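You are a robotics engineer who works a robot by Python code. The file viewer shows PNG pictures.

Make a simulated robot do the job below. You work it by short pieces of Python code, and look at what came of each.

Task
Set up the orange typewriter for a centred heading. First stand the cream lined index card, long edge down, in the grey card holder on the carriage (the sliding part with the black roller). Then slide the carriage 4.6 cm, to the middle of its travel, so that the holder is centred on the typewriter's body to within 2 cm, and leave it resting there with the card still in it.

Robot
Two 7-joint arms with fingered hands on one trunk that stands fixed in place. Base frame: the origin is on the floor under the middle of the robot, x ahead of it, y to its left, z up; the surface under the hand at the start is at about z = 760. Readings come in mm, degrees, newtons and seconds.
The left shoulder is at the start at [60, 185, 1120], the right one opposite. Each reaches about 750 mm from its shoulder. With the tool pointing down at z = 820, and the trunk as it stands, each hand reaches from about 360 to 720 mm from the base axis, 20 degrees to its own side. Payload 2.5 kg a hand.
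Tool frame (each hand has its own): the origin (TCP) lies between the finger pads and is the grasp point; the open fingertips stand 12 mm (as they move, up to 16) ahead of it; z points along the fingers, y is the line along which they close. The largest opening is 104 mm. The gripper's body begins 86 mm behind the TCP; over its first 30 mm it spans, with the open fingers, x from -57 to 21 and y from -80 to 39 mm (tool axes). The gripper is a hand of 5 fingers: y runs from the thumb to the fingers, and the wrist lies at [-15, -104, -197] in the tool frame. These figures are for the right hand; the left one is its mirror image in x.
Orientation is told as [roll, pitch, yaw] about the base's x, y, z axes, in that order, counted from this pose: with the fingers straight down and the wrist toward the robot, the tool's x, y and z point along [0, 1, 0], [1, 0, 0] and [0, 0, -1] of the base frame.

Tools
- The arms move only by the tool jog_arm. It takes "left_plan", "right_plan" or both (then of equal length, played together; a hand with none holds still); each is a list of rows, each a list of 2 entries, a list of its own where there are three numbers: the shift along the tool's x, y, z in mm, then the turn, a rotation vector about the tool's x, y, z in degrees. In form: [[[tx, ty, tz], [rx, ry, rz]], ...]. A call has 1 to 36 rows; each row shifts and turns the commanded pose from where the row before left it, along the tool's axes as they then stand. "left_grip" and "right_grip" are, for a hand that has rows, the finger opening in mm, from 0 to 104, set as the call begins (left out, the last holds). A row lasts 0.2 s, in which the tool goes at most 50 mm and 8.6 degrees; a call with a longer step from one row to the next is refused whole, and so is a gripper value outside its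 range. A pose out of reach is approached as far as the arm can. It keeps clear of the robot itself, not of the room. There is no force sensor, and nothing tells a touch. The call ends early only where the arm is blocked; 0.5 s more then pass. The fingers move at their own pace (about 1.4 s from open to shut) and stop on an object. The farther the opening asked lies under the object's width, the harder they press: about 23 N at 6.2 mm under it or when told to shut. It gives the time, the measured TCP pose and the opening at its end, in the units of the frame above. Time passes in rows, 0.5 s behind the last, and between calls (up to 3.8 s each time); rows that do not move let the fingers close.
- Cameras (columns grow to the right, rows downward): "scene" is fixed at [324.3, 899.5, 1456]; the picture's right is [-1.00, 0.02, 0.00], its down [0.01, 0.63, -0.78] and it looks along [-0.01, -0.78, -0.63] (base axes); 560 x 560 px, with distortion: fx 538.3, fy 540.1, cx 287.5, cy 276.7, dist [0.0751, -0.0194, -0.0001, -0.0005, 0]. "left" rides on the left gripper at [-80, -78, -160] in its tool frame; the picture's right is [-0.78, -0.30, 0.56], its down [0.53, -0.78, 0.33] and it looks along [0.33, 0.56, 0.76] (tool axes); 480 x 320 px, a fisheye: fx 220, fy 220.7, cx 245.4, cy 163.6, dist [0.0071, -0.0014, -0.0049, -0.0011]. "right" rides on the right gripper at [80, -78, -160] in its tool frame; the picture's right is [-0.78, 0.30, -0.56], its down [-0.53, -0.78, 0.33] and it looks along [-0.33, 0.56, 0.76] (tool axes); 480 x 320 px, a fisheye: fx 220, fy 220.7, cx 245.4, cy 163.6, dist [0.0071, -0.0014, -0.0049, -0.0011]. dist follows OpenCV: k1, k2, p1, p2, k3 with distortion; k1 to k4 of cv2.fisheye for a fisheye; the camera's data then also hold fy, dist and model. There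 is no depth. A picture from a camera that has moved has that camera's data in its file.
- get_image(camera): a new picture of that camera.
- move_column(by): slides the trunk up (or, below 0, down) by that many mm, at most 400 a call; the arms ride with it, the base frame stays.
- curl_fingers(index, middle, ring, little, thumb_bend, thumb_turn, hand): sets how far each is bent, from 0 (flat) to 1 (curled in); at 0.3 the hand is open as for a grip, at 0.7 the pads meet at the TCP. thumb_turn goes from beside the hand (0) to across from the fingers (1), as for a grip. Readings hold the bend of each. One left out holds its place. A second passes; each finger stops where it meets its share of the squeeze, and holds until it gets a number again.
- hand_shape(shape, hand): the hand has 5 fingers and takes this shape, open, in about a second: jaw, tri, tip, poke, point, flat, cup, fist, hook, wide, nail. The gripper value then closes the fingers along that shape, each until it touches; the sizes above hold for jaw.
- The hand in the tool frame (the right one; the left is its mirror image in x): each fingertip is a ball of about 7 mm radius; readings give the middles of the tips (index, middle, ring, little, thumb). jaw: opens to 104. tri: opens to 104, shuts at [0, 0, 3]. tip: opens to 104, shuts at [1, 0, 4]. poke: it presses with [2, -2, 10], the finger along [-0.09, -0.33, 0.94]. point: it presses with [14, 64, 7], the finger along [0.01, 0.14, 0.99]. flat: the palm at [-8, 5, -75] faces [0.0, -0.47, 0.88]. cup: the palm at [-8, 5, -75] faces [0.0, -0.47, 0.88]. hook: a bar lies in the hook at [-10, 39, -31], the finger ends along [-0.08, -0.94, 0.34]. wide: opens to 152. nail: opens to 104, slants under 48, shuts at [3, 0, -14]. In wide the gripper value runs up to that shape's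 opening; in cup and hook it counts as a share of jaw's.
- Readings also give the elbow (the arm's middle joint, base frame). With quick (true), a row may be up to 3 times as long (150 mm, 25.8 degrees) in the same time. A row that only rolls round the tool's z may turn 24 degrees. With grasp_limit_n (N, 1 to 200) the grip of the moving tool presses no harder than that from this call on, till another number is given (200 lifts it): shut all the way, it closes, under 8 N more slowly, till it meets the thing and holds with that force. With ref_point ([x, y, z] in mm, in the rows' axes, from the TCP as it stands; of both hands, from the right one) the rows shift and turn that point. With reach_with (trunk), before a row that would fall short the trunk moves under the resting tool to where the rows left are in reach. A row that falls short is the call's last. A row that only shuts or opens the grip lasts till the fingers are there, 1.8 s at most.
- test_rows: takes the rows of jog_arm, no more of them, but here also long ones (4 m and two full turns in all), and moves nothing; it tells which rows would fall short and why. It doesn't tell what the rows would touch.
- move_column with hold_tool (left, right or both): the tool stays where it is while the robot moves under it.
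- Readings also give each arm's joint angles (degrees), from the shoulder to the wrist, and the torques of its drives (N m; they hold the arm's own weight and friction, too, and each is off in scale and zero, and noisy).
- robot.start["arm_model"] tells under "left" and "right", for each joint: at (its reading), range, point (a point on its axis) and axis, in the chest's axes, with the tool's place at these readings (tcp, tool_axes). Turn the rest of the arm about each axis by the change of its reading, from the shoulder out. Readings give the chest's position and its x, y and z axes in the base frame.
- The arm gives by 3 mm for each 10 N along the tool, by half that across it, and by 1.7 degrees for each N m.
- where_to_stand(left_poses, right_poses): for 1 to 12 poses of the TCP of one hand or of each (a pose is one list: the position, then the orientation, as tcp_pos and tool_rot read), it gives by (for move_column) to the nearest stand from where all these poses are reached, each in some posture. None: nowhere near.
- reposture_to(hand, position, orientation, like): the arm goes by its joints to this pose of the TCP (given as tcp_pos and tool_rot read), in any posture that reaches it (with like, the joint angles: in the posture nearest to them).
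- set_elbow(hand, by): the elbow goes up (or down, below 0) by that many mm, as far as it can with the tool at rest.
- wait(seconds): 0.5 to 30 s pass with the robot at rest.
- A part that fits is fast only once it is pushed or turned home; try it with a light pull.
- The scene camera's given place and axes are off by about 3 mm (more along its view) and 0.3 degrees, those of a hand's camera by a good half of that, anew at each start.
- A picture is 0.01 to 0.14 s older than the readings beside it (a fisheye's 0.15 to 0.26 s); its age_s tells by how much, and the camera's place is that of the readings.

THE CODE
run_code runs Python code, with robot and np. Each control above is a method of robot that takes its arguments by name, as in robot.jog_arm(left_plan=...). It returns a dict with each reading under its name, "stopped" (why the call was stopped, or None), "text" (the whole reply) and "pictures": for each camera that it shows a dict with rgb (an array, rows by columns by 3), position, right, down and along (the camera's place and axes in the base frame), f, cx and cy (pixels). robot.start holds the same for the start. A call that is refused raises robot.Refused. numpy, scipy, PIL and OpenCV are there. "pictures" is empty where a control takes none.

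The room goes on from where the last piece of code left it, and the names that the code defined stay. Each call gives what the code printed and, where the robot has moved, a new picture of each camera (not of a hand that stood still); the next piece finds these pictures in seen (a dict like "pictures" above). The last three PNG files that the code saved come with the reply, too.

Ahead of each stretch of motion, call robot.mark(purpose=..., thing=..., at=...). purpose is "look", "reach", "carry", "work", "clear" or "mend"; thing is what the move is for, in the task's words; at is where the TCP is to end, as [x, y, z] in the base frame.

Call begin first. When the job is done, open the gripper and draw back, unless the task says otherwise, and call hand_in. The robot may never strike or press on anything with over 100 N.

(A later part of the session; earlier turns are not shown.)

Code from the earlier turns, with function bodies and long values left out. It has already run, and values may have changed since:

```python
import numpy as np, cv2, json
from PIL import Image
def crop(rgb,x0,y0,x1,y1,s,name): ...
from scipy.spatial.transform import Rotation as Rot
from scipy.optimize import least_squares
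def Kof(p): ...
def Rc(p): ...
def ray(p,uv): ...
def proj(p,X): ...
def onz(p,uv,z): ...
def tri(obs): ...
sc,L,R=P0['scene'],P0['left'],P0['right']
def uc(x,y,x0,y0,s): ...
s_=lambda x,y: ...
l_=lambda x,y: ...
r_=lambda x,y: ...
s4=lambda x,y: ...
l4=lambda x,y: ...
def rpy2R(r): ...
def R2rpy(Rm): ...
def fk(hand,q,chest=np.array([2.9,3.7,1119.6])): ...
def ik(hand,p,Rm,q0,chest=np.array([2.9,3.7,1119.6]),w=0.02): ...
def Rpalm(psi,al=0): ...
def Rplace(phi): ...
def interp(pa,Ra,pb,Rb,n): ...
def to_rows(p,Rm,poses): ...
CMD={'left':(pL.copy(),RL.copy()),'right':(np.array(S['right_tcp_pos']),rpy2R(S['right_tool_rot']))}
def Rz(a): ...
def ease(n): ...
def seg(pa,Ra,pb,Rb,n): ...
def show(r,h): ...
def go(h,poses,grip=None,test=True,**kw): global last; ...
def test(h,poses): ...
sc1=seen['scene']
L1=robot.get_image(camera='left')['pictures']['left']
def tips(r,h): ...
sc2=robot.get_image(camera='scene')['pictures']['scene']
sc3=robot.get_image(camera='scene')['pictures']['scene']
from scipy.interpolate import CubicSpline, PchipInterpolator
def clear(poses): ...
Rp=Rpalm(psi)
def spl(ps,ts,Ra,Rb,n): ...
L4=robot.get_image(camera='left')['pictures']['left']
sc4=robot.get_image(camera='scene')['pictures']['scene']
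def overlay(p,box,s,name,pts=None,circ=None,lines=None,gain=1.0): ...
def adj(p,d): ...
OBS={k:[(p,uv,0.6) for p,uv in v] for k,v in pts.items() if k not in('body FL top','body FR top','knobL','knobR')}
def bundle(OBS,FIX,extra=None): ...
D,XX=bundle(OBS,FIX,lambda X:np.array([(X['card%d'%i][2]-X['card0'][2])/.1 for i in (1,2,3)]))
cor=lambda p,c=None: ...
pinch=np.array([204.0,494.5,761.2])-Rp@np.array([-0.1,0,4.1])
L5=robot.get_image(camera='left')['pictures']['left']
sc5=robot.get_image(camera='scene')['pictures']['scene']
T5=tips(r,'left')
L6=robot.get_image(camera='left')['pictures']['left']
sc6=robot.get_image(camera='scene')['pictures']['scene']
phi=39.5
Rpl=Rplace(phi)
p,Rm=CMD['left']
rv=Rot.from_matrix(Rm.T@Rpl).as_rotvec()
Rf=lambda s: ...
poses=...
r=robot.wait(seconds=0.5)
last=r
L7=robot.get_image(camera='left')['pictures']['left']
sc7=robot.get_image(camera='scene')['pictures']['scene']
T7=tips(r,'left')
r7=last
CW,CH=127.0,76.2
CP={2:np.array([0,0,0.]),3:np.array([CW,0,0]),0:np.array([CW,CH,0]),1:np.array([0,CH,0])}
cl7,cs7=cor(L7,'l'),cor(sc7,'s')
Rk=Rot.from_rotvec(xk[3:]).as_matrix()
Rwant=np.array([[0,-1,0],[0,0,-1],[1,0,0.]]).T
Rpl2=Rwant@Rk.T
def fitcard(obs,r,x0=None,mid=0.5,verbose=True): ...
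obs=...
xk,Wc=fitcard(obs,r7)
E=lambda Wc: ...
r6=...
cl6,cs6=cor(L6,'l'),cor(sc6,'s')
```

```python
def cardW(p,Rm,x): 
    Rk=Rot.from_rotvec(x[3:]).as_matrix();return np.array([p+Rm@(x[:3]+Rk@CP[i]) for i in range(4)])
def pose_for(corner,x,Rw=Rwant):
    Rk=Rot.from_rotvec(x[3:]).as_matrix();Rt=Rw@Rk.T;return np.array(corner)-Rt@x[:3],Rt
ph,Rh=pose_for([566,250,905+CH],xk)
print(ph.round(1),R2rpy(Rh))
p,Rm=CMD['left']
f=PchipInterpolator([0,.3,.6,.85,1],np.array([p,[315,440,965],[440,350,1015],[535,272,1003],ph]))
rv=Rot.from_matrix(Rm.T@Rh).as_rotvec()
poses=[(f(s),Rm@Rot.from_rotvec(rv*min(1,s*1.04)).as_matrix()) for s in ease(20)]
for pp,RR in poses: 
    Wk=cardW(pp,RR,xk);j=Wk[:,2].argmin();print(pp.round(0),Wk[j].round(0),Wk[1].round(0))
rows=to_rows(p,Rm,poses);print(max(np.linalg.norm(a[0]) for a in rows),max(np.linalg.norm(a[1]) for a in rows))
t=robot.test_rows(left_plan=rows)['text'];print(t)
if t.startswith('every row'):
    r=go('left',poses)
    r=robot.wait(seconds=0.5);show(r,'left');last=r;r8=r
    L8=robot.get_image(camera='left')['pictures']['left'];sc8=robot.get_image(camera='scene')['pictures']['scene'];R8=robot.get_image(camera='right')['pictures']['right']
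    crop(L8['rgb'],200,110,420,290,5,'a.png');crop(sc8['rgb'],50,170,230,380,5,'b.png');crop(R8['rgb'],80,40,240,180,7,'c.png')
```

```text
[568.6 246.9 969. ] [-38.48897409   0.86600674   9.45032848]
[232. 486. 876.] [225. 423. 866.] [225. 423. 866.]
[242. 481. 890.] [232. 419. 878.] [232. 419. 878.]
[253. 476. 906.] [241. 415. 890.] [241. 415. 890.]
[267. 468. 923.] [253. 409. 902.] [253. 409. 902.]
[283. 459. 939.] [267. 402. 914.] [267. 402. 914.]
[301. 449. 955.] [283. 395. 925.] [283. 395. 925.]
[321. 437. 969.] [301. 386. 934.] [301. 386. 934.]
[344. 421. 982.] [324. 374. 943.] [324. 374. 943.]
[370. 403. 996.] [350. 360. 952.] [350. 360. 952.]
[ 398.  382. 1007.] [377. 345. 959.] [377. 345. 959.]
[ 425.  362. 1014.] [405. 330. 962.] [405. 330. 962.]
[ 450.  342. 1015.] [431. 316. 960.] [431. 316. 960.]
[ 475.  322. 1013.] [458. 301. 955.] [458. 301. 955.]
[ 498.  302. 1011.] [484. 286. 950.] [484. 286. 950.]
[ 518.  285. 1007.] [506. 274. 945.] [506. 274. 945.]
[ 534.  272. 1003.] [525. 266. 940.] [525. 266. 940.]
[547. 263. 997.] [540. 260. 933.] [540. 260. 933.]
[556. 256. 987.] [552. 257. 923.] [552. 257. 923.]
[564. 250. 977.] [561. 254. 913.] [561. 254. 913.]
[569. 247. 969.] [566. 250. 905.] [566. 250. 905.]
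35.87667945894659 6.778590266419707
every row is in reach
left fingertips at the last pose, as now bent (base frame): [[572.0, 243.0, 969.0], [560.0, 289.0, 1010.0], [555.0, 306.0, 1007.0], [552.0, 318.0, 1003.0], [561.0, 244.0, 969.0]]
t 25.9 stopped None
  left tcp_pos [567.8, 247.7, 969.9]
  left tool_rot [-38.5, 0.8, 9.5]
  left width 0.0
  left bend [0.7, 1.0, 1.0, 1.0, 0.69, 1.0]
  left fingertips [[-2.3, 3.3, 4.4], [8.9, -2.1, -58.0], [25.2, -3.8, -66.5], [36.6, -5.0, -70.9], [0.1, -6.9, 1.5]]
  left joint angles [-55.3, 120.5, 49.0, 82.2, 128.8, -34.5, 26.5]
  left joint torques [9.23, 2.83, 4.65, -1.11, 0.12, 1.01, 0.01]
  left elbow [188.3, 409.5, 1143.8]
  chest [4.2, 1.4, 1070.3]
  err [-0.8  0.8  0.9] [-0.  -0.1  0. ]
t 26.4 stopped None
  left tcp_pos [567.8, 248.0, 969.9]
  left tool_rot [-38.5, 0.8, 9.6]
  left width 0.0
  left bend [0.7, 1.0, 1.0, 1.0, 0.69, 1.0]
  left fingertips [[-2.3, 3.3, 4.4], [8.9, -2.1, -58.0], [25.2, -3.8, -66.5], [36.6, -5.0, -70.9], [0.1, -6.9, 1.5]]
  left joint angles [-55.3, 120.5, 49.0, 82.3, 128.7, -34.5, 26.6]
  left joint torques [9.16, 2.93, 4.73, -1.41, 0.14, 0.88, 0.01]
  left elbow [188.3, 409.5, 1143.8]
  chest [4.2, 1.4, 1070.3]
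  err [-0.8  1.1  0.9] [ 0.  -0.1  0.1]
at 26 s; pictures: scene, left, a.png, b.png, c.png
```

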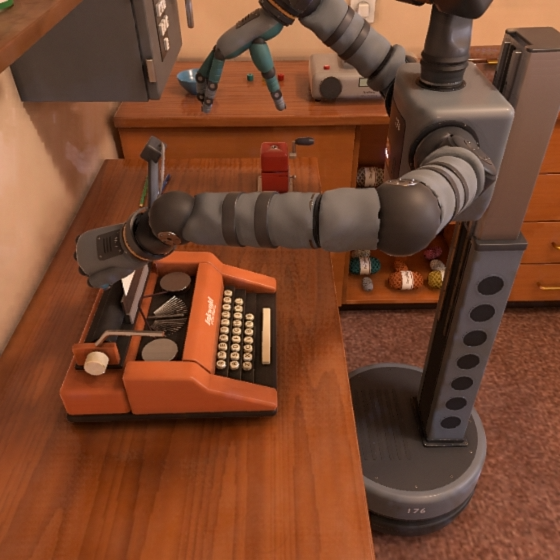

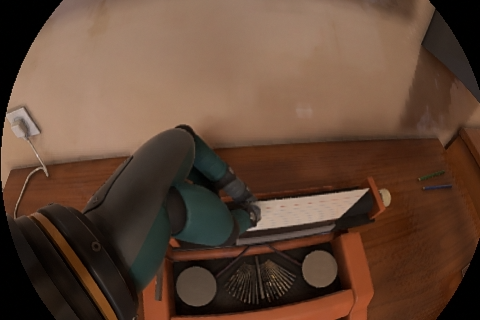

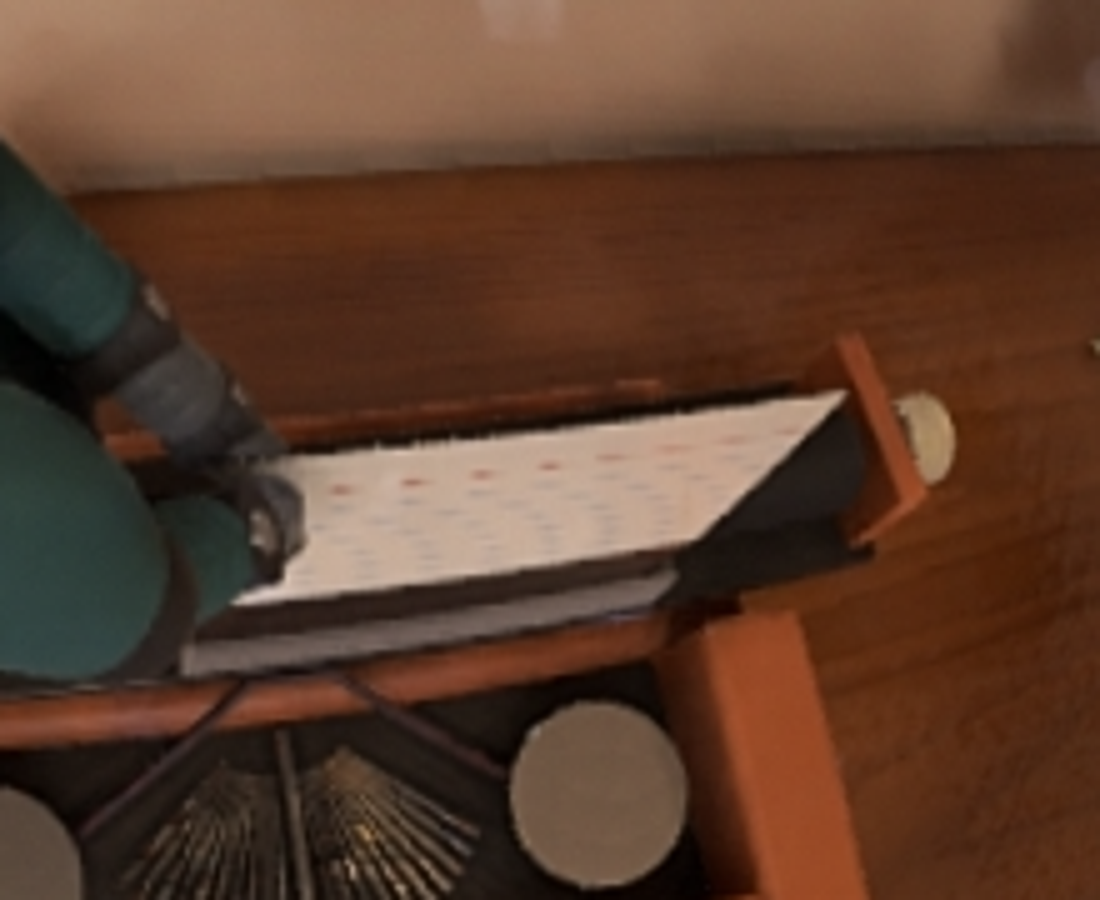

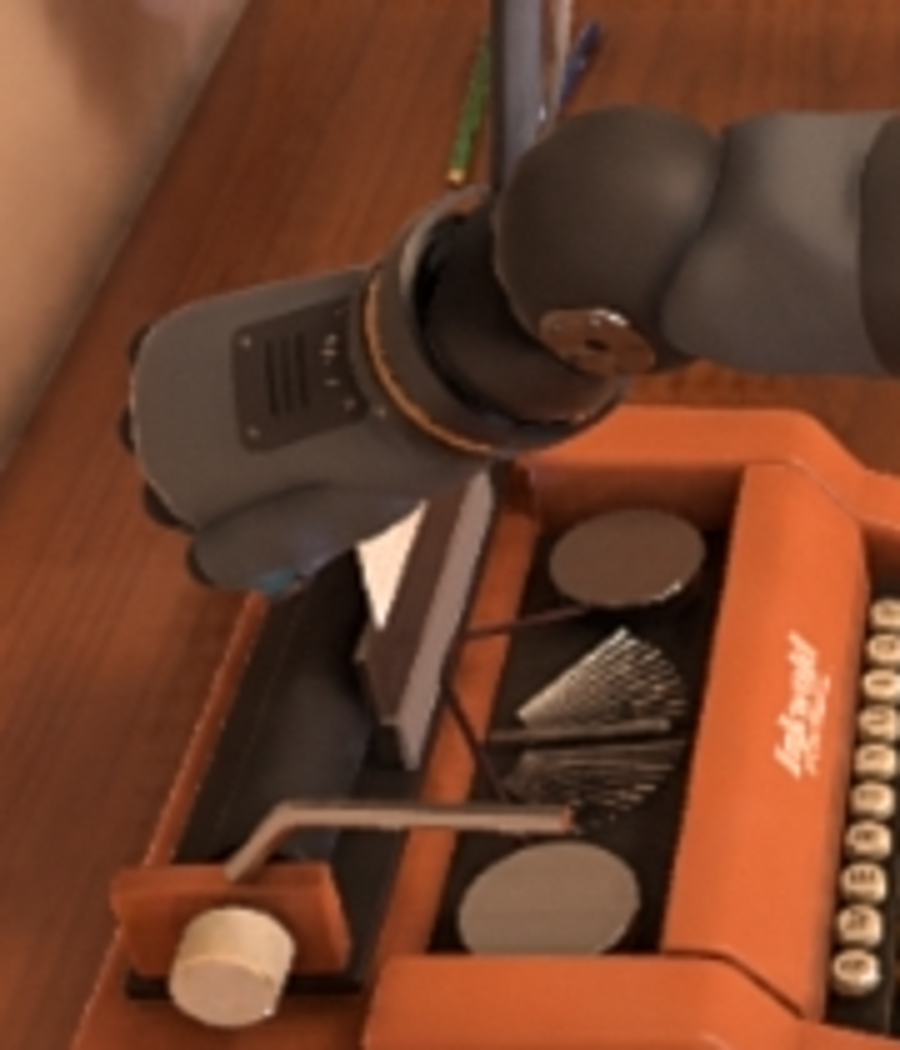

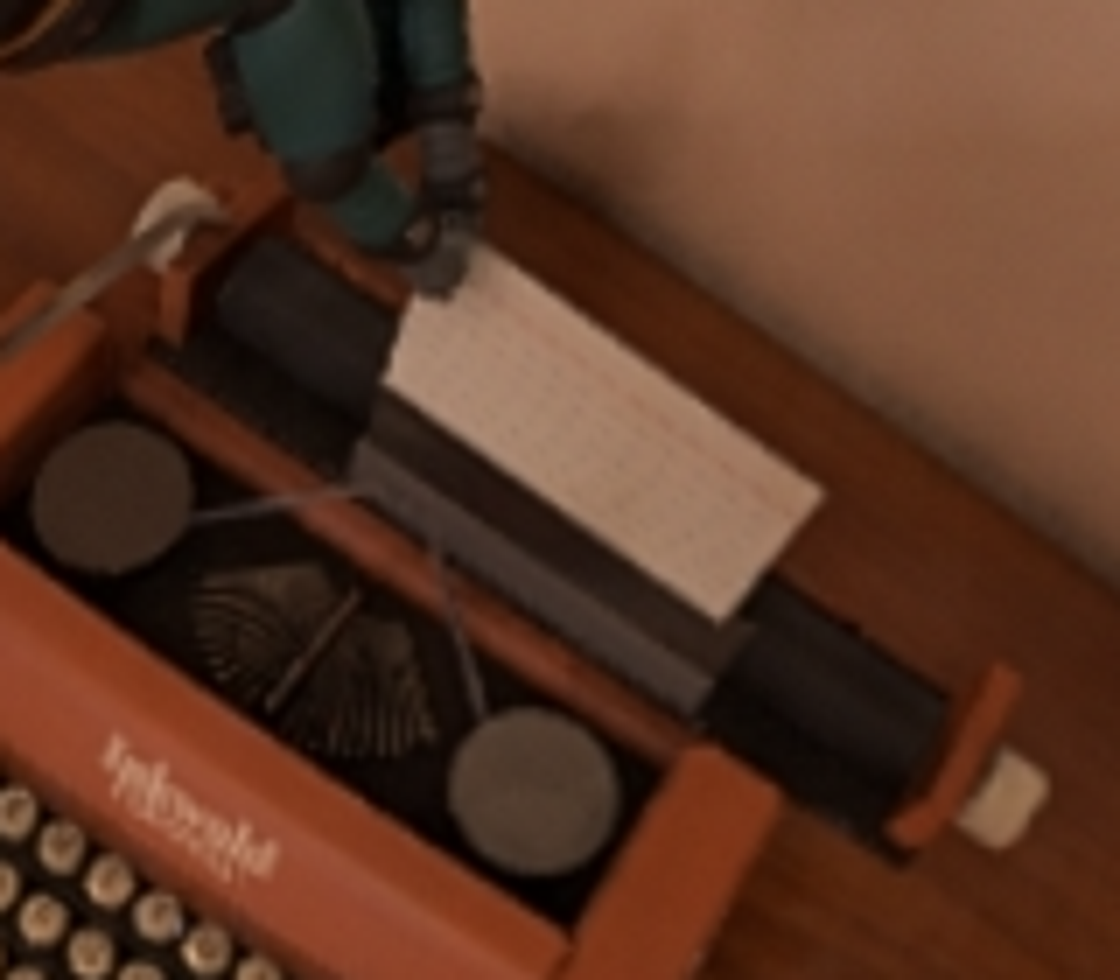

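```python
def gam(p,g=1.8): return (255*(p['rgb']/255)**(1/g)).astype(np.uint8)
def avg(cam,n=6):
    ps=[robot.get_image(camera=cam)['pictures'][cam] for _ in range(n)];q=dict(ps[0]);q['rgb']=np.mean([a['rgb'] for a in ps],0).round().astype(np.uint8);return q
L8=avg('left');sc8=avg('scene');R8=avg('right')
for p_,n_ in[(L8,'l'),(sc8,'s'),(R8,'r')]:p_['cam']=n_
crop(gam(sc8),110,255,160,335,13,'a.png')
a=Image.fromarray(gam(L8)).crop((228,215,268,255)).resize((560,560),Image.BICUBIC);b=Image.fromarray(gam(L8)).crop((312,203,352,243)).resize((560,560),Image.BICUBIC)
im=Image.new('RGB',(1120,560));im.paste(a,(0,0));im.paste(b,(560,0));im.save('b.png')
crop(gam(R8,2),120,65,205,150,12,'c.png')
```

```text
at 26 s; pictures: a.png, b.png, c.png
```

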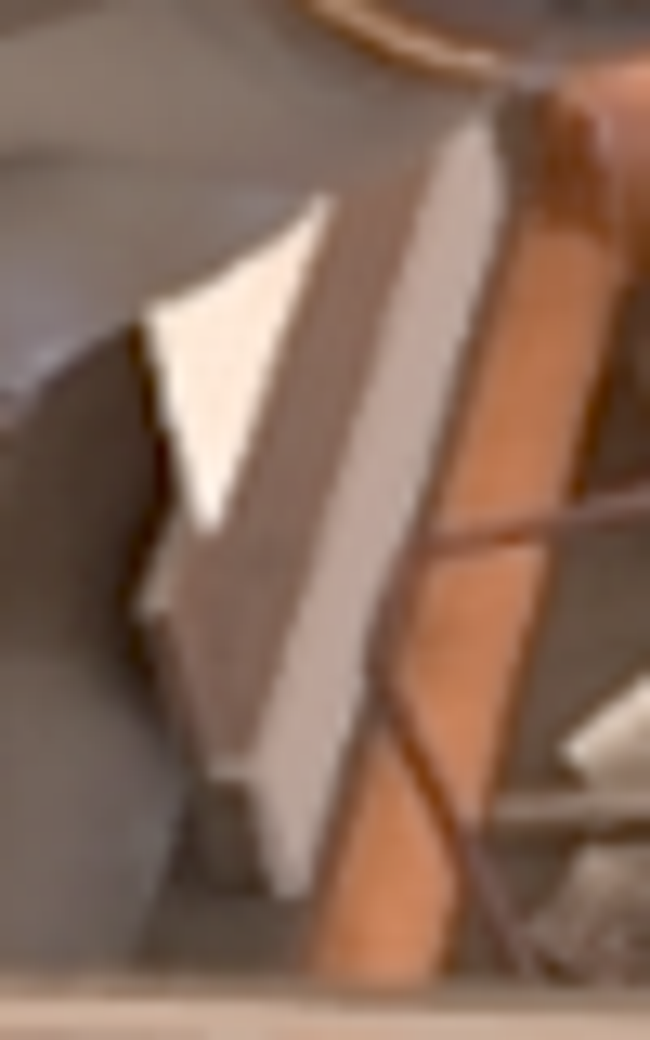

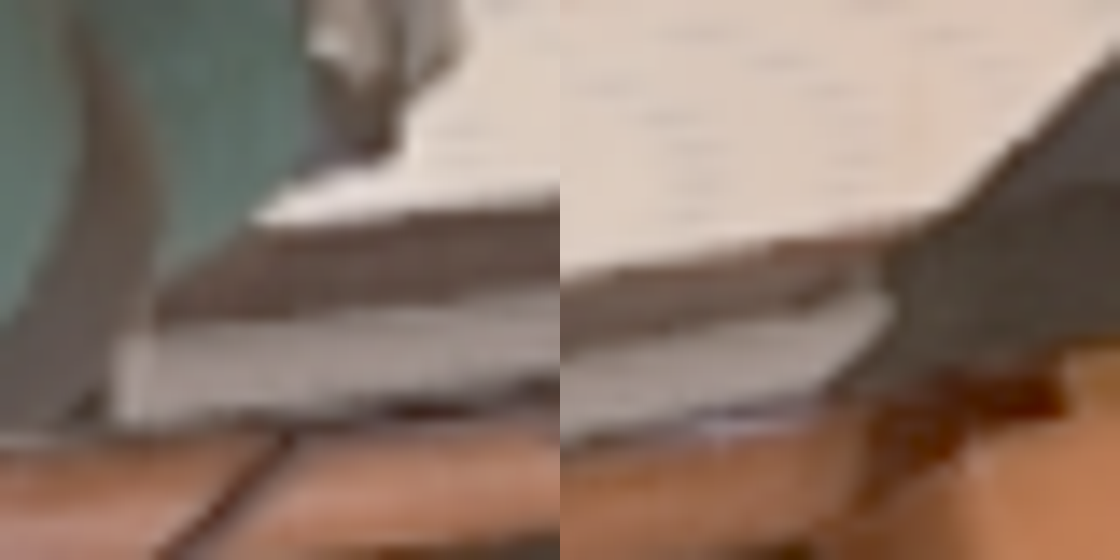

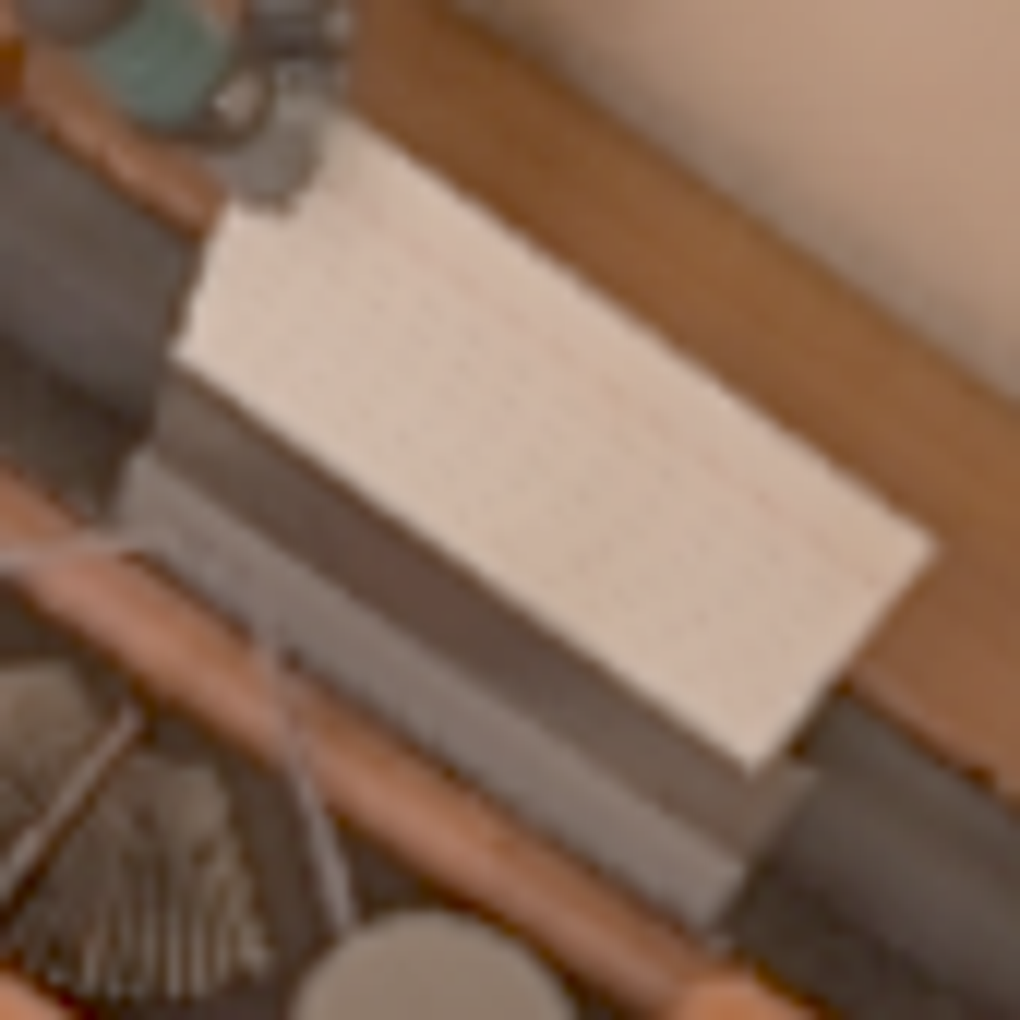

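```python
L5['cam']='l';sc5['cam']='s'
s8=lambda x,y:(sc8,uc(x,y,110,255,13),.4)
r8_=lambda x,y:(R8,uc(x,y,120,65,12),.4)
la=lambda x,y:(L8,uc(x,y,228,215,14),.4)
lb=lambda x,y:(L8,uc(x-560,y,312,203,14),.4)
l8=lambda x,y:(L8,uc(x,y,200,110,5),.4)
r7_=lambda x,y:(R8,uc(x,y,80,40,7),.5)
O2={k:[o for o in v if not(o[0] is L1 or o[0] is L4)] for k,v in OBS.items()}
O2['card2'].append((L5,uc(303,500,215,155,11),.4))
O2['lip top left']=[s8(258,775),r8_(143,447),la(115,335)]+O2['lip top left'][1:]
O2['lip top right']=[s8(483,118),r8_(748,868),lb(893,297)]+O2['lip top right'][1:]
O2['lip bot left']=[s8(303,897),r8_(113,522),la(115,420)]+O2['lip bot left'][1:]
O2['lip bot right']+= [r8_(707,928),lb(828,390)]
O2['back top right']+=[r8_(822,770)]
O2['spoolR']+=[l8(598,794),r7_(533,790)]
O2['spoolL']+=[r7_(112,497)]
O2['Rplate top back']+=[l8(849,334),r7_(1008,667)]
O2['k1']=[s8(205,538),r8_(172,355)]
O2['k0']=[r8_(753,772),lb(945,212)]
O2['k3']=[r8_(938,545),l8(848,390)]
FIX2=[(L5,T5[0],uc(324,402,215,155,11),0.7),(L5,T5[4],uc(453,770,215,155,11),1.0),(sc5,T5[4],uc(402,308,345,455,14),0.8)]
def ex(X):
    e=[(X['card%d'%i][2]-761.0)/.5 for i in range(4)]
    e+=[(np.linalg.norm(X['k1']-X['k0'])-127.3)/.5,(np.linalg.norm(X['k3']-X['k0'])-76.4)/.5,(X['k1']-X['k0'])@(X['k3']-X['k0'])/127/.4]
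    return np.array(e)
D,XX=bundle(O2,FIX2,ex)
print({k:v.round(2) for k,v in D.items()})
for k,v in XX.items():print(k,v.round(1))
print('k2',(XX['k1']+XX['k3']-XX['k0']).round(1));print(cardW(np.array(r8['left_tcp_pos']),rpy2R(r8['left_tool_rot']),xk).round(1))
c8=cor(sc8)
def ony(p,uv,y):
    o,d=ray(p,uv);return o+d*(y-o[1])/d[1]
yl=XX['lip top left'][1]
for n_,q in [('back top rear',(138,612)),('back top front',(172,608)),('endwall rear',(208,777)),('endwall front',(258,777)),('lip bot',(303,897)),('lip bot b',(277,897)),('back bot',(215,895))]: print(n_,ony(c8,uc(*q,110,255,13),yl).round(1))
```

```text
rms 0.6627055248351755
{'s': array([-0.31,  0.13, -3.66,  0.27, -0.09,  0.31]), 'l': array([ 1.31, -0.65,  1.11, -0.05,  0.06, -0.11]), 'r': array([ 0.59, -0.08,  1.52,  0.03,  0.13,  0.1 ])}
back top left [575.1 254.8 894.8]
back top right [575.9 116.8 896.4]
lip top left [568.  257.7 869.8]
lip top right [568.5 116.2 867.1]
lip bot left [565.5 257.8 848.9]
lip bot right [564.9 116.6 850. ]
Rplate top back [627.5  36.9 887.5]
Lplate top back [627.6 340.6 886.4]
lever tip [492.8 346.7 912.9]
spoolL [513.  316.  846.9]
spoolR [513.5 147.2 845.2]
space L [351.  294.9 794.5]
space R [352.2 167.8 795.5]
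cheek BL outer [551.5 383.1 862.7]
cheek BR outer [551.   79.7 864. ]
Q [421.  321.7 820.2]
P [421.1 151.1 821.7]
card0 [327.8 439.8 761. ]
card1 [200.2 431.6 761.1]
card2 [195.4 507.7 760.8]
card3 [322.7 516.4 761. ]
k1 [567.2 254.1 904.6]
k0 [565.7 126.6 901.4]
k3 [566.8 124.7 977.6]
k2 [568.3 252.2 980.8]
[[565.6 124.1 905.9]
 [565.3 251.1 905.9]
 [565.2 251.1 982.1]
 [565.5 124.1 982.1]]
back top rear [576.4 257.7 896.5]
back top front [572.3 257.7 897.1]
endwall rear [573.3 257.7 869.5]
endwall front [567.2 257.7 869.3]
lip bot [565.5 257.7 849. ]
lip bot b [568.6 257.7 849. ]
back bot [576.2 257.7 849.6]
at 26 s; pictures: none, as the robot has not moved
```

```python
def box(x0,x1,y0,y1,z0,z1,which='all'):
    c=lambda a,b,d:np.array([a,b,d],float)
    e=[(c(x0,y0,z1),c(x0,y1,z1)),(c(x1,y0,z1),c(x1,y1,z1)),(c(x0,y0,z1),c(x1,y0,z1)),(c(x0,y1,z1),c(x1,y1,z1)),(c(x0,y1,z0),c(x0,y1,z1)),(c(x1,y1,z0),c(x1,y1,z1)),(c(x0,y0,z0),c(x0,y0,z1)),(c(x0,y0,z0),c(x0,y1,z0))]
    return e
H=box(565.8,568,116.5,257.5,849,869)+box(573.3,575.6,116.5,257.5,849,896)
scm=dict(sc);scm['rgb']=np.mean([a['rgb'].astype(float)*(sc['rgb'][240:330,100:170].mean()/a['rgb'][240:330,100:170].mean()) for a in (sc,sc1,sc2,sc3,sc4,sc5,sc6,sc7)],0).clip(0,255).astype(np.uint8)
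overlay(cor(scm),(112,244,156,330),12,'a1.png',lines=H,gain=1.8)
overlay(cor(scm),(112,244,156,330),12,'a2.png',gain=1.8)
im=Image.new('RGB',(1056,1032));im.paste(Image.open('a1.png'),(0,0));im.paste(Image.open('a2.png'),(528,0));im.save('a.png')
K=[(XX['k1'],XX['k0']),(XX['k0'],XX['k3'])]
overlay(cor(L8),(228,180,378,255),7,'b.png',lines=H+K,gain=1.8)
overlay(cor(R8),(120,65,205,150),12,'c.png',lines=H+K,gain=2)
```

```text
at 26 s; pictures: a.png, b.png, c.png
```

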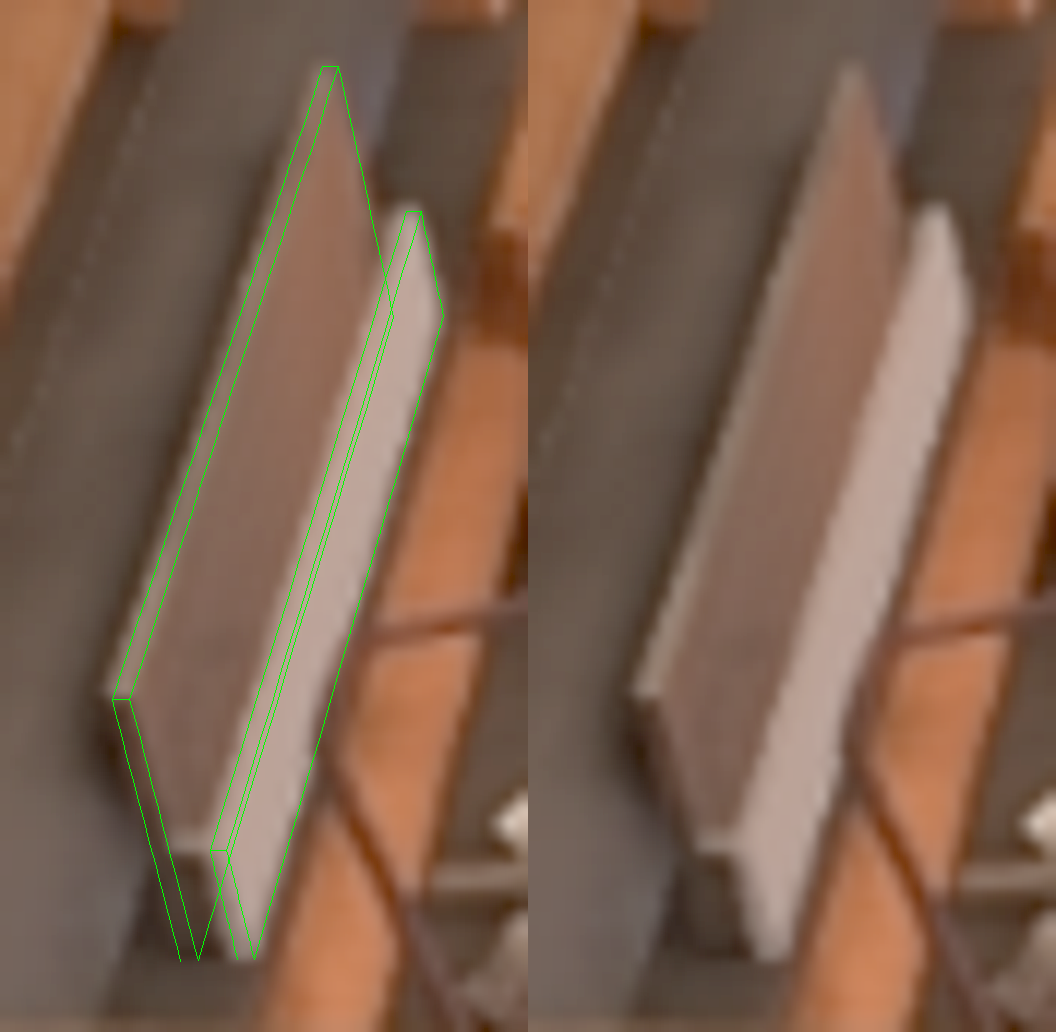

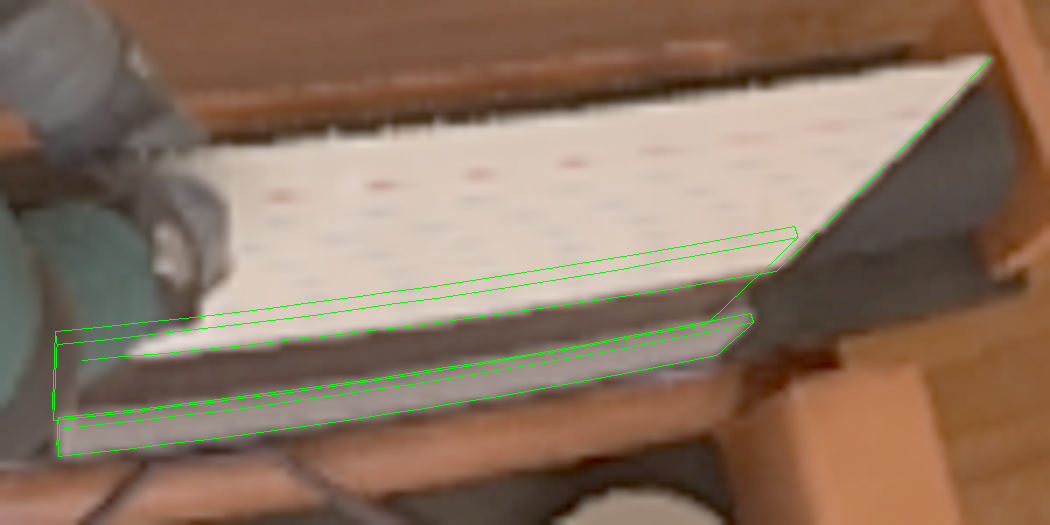

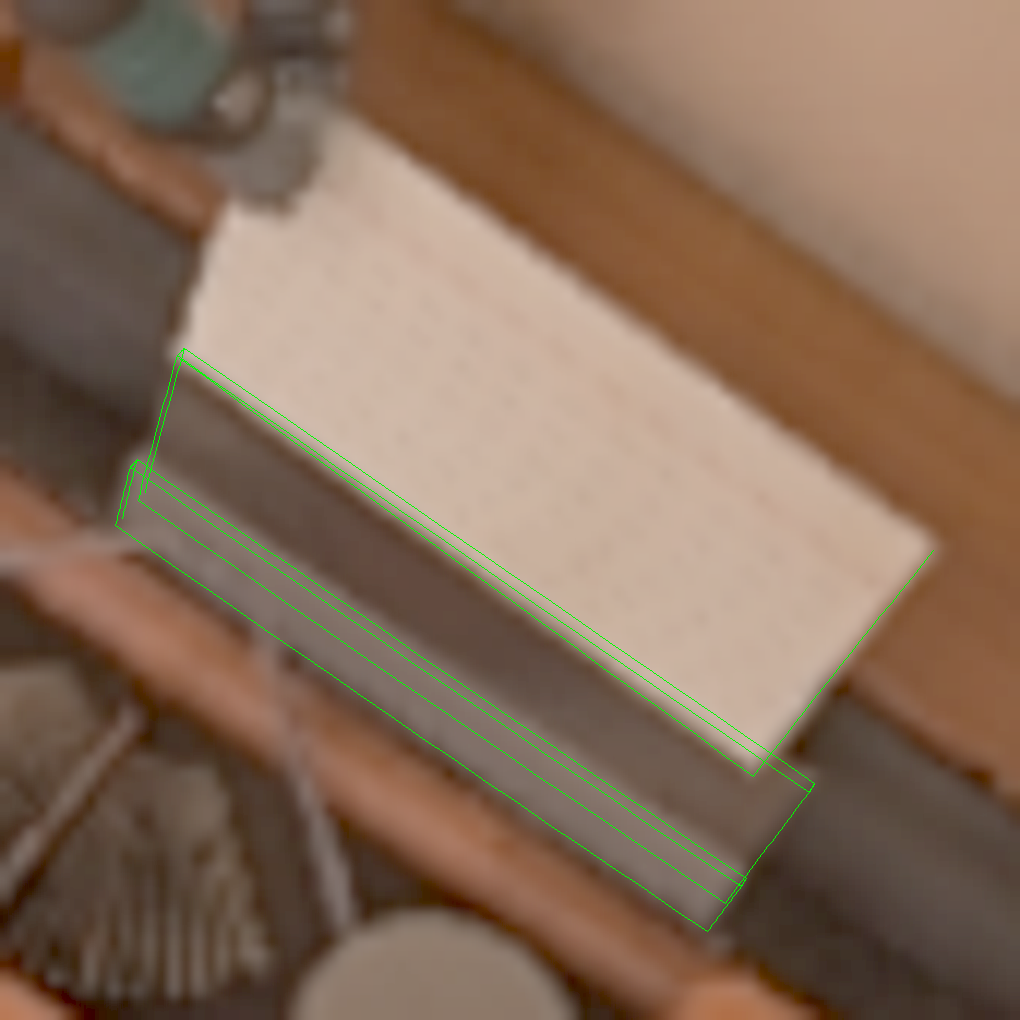

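```python
def frame(k1,k0,k3):
    u=k0-k1;u/=np.linalg.norm(u);v=k0-k3;v-=u*(u@v);v/=np.linalg.norm(v);return (k0+k1)/2,np.array([u,v,np.cross(u,v)]).T
bc,Rk_w=frame(XX['k1'],XX['k0'],XX['k3'])
Rw=Rz(0.25)@Rwant
dR=Rw@Rk_w.T;print('turn',np.degrees(Rot.from_matrix(dR).as_rotvec()).round(2),bc)
p,Rm=CMD['left'];rvd=Rot.from_matrix(dR).as_rotvec()
def moved(bnew,s): 
    Rs=Rot.from_rotvec(rvd*s).as_matrix();return (np.array(bnew)+Rs@(p-bc),Rs@Rm)
poses=[moved([567.3,189,899],.4),moved([568.6,187.8,892],.8),moved([570.2,187.2,884],1),moved([571.2,187,878],1),moved([571.5,187,875.5],1)]
r=go('left',poses)
r=robot.wait(seconds=0.5);show(r,'left');last=r;r9=r
L9=avg('left');sc9=avg('scene');R9=avg('right')
for p_,n_ in[(L9,'l'),(sc9,'s'),(R9,'r')]:p_['cam']=n_
crop(gam(sc9),110,255,160,335,13,'a.png')
crop(gam(L9),220,175,390,260,7,'b.png')
crop(gam(R9,2),120,65,205,150,12,'c.png')
```

```text
turn [-1.46 -0.79  0.92] [566.48548257 190.352121   903.00927198]
t 27.8 stopped None
  left tcp_pos [573.0, 245.7, 941.2]
  left tool_rot [-40.2, 0.3, 10.6]
  left width 0.0
  left bend [0.7, 1.0, 1.0, 1.0, 0.69, 1.0]
  left fingertips [[-2.3, 3.3, 4.4], [8.9, -2.1, -58.0], [25.2, -3.8, -66.5], [36.6, -5.0, -70.9], [0.1, -6.9, 1.5]]
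  left joint angles [-58.3, 120.6, 46.6, 83.0, 132.5, -28.1, 23.4]
  left joint torques [8.77, 2.56, 4.94, -1.73, 0.15, 0.79, -0.02]
  left elbow [194.2, 407.2, 1133.6]
  chest [3.6, 2.2, 1069.8]
  err [1.2 0.5 1.1] [-0.1 -0.1  0.2]
t 28.3 stopped None
  left tcp_pos [572.9, 245.9, 941.0]
  left tool_rot [-40.2, 0.3, 10.7]
  left width 0.0
  left bend [0.7, 1.0, 1.0, 1.0, 0.69, 1.0]
  left fingertips [[-2.3, 3.3, 4.4], [8.9, -2.1, -58.0], [25.2, -3.8, -66.5], [36.6, -5.0, -70.9], [0.1, -6.9, 1.5]]
  left joint angles [-58.3, 120.6, 46.6, 83.0, 132.5, -28.1, 23.4]
  left joint torques [9.24, 2.92, 4.91, -1.54, 0.14, 0.87, 0.0]
  left elbow [194.2, 407.2, 1133.6]
  chest [3.6, 2.2, 1069.8]
  err [1.1 0.7 0.9] [-0.1 -0.1  0.3]
at 28 s; pictures: scene, left, a.png, b.png, c.png
```

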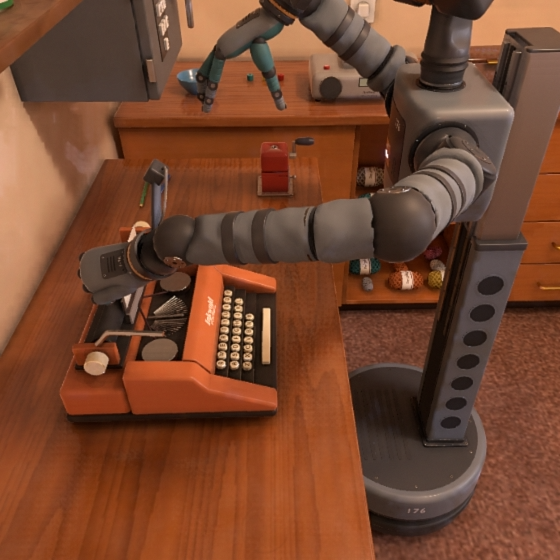

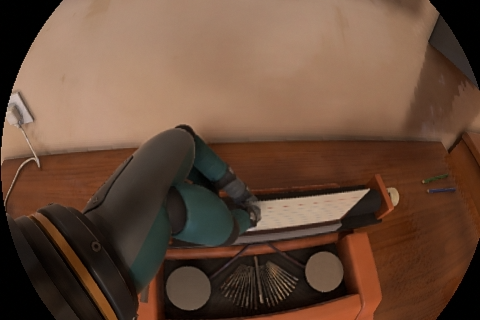

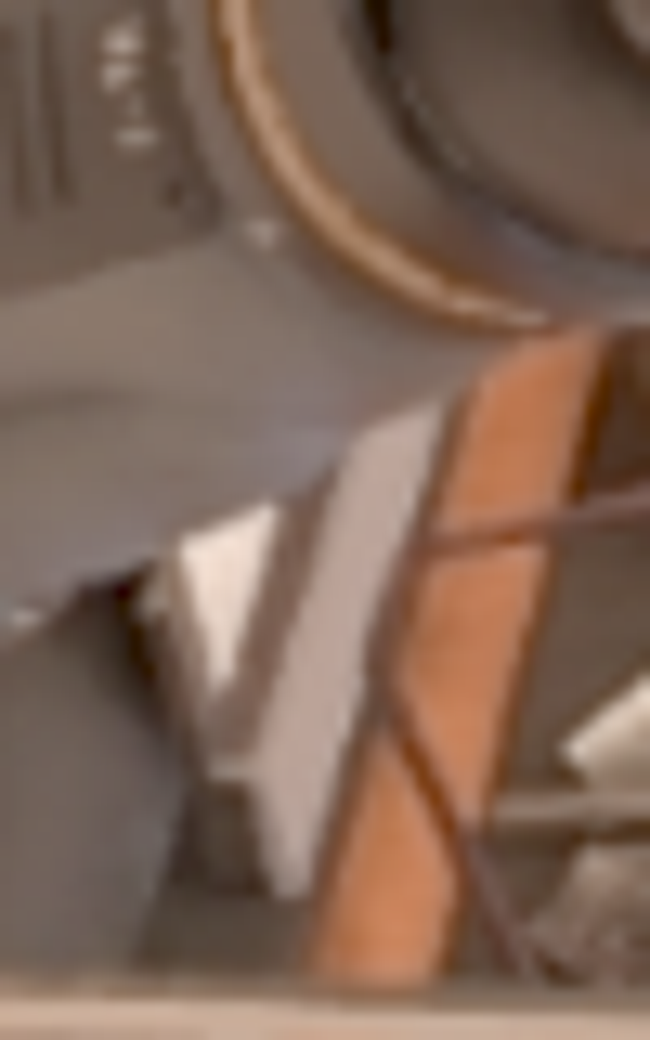

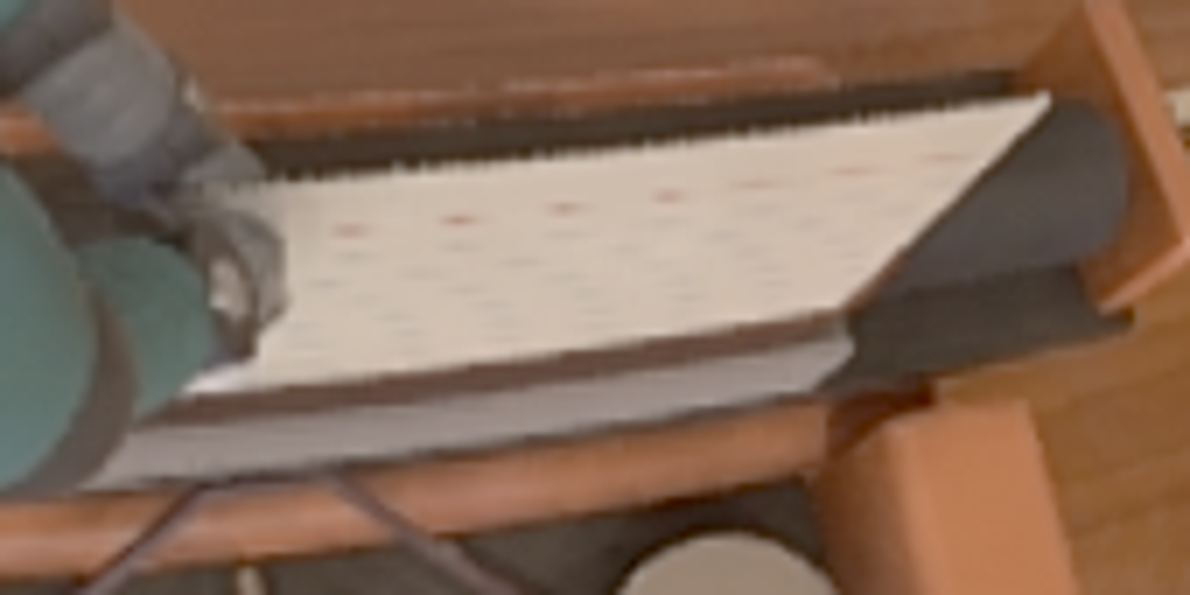

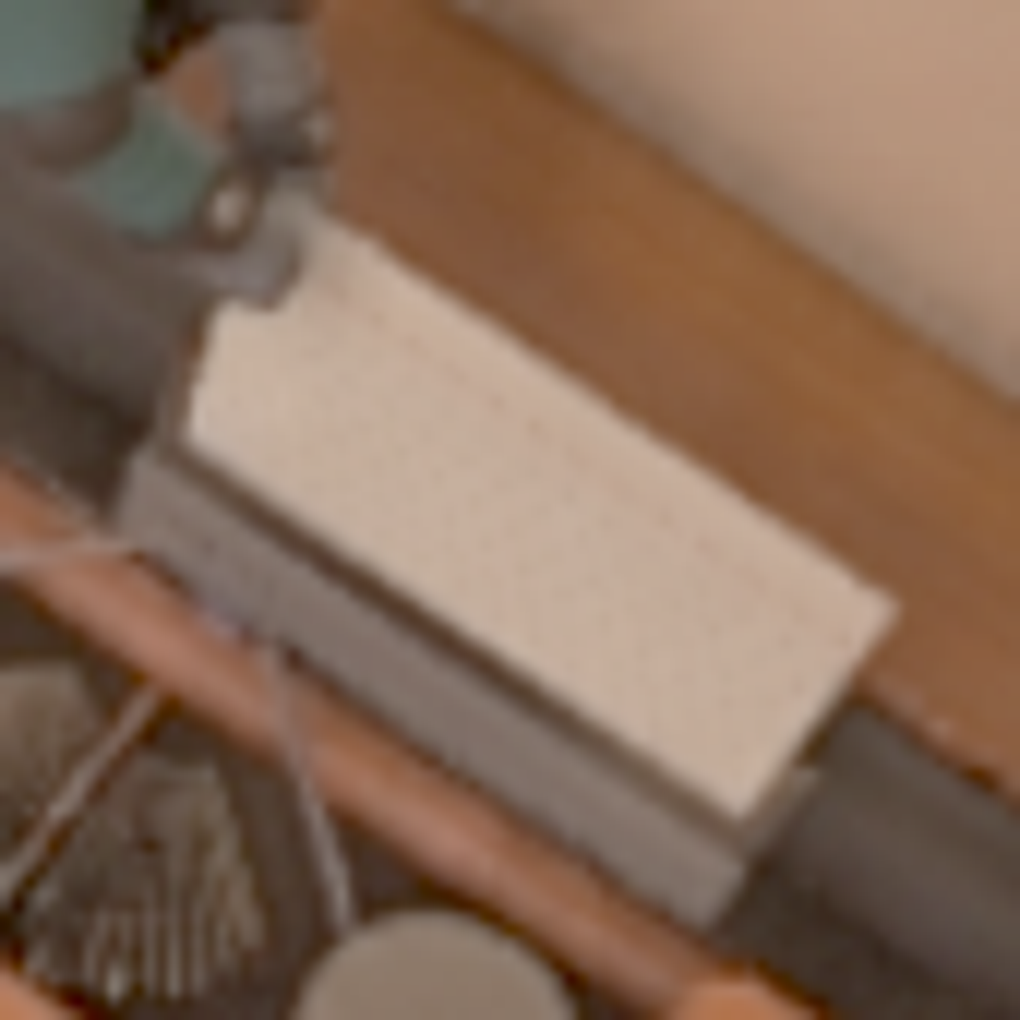

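```python
cs9,cl9,cr9=cor(sc9),cor(L9),cor(R9)
print('k1',tri([(cs9,uc(222,703,110,255,13)),(cr9,uc(184,440,120,65,12))]))
print('k0',tri([(cl9,uc(838,308,220,175,7)),(cr9,uc(738,826,120,65,12))]))
print('k3',tri([(cl9,uc(1056,91,220,175,7)),(cr9,uc(902,602,120,65,12))]))
print('lipR',tri([(cl9,uc(853,340,220,175,7)),(cr9,uc(748,868,120,65,12))]))
print('lipRb',tri([(cl9,uc(815,388,220,175,7)),(cr9,uc(707,928,120,65,12))]))
Rt=rpy2R(r9['left_tool_rot']);pt=np.array(r9['left_tcp_pos'])
Rt8=rpy2R(r8['left_tool_rot']);pt8=np.array(r8['left_tcp_pos'])
for k in('k1','k0','k3'):print(k,(pt+Rt@Rt8.T@(XX[k]-pt8)).round(1))
# clearance of the hand over the lever when 26 mm lower
for h in [(58,-10,-75),(58,-40,-110),(50,20,-45),(46,25,-35),(30,30,-20)]: print(h,(pt+Rt@np.array(h)-[0,0,26]).round(0))
```

```text
k1 (array([571.9, 251.3, 876.1]), array([-0.1, -0.1, -0.1,  0.1]))
k0 (array([570.7, 123.5, 876.8]), array([ 0. , -0.1, -0.2,  0.1]))
k3 (array([570.8, 124.1, 954.8]), array([ 0.1, -0.5, -0.8,  0.7]))
lipR (array([566.5, 118.2, 870.7]), array([ 0.2, -0.5, -0.8,  0.5]))
lipRb (array([564. , 117.5, 850.4]), array([ 0.1, -0.3, -0.4,  0.2]))
k1 [573.1 250.2 875.6]
k0 [574.1 122.7 875.9]
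k3 [574.1 122.9 952.1]
(58, -10, -75) [546. 335. 935.]
(58, -40, -110) [512. 352. 962.]
(50, 20, -45) [580. 316. 917.]
(46, 25, -35) [587. 307. 912.]
(30, 30, -20) [596. 287. 911.]
at 28 s; pictures: none, as the robot has not moved
```

```python
p,Rm=CMD['left']
r=go('left',seg(p,Rm,p+[-0.8,0,-24.5],Rm,6))
r=robot.wait(seconds=0.5);show(r,'left');last=r;r10=r
L10=avg('left');sc10=avg('scene');R10=avg('right')
for p_,n_ in[(L10,'l'),(sc10,'s'),(R10,'r')]:p_['cam']=n_
crop(gam(sc10,1.4),60,230,200,380,7,'a.png')
crop(gam(L10),220,175,390,260,7,'b.png')
crop(gam(R10,2),120,65,205,150,12,'c.png')
```

```text
t 30.3 stopped None
  left tcp_pos [569.9, 245.1, 916.9]
  left tool_rot [-40.2, 0.3, 10.6]
  left width 0.0
  left bend [0.7, 1.0, 1.0, 1.0, 0.69, 1.0]
  left fingertips [[-2.3, 3.3, 4.4], [8.9, -2.1, -58.0], [25.2, -3.8, -66.5], [36.6, -5.0, -70.9], [0.1, -6.9, 1.5]]
  left joint angles [-62.1, 120.1, 47.1, 83.7, 132.8, -24.7, 21.5]
  left joint torques [9.7, 2.23, 4.56, -1.33, 0.09, 0.91, 0.06]
  left elbow [196.2, 409.8, 1124.9]
  chest [3.6, 2.2, 1069.8]
  err [-1.1 -0.1  1.3] [-0.1 -0.1  0.2]
t 30.8 stopped None
  left tcp_pos [569.9, 245.3, 916.9]
  left tool_rot [-40.2, 0.3, 10.7]
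  left width 0.0
  left bend [0.7, 1.0, 1.0, 1.0, 0.69, 1.0]
  left fingertips [[-6.0, 3.1, 3.9], [8.9, -2.1, -58.0], [25.2, -3.8, -66.5], [36.6, -5.0, -70.9], [-1.9, -7.2, 2.0]]
  left joint angles [-62.1, 120.1, 47.1, 83.7, 132.8, -24.8, 21.5]
  left joint torques [9.16, 2.76, 4.73, -1.66, 0.11, 0.8, 0.01]
  left elbow [196.2, 409.8, 1124.9]
  chest [3.6, 2.2, 1069.8]
  err [-1.1  0.1  1.3] [-0.1 -0.1  0.3]
at 31 s; pictures: scene, left, a.png, b.png, c.png
```

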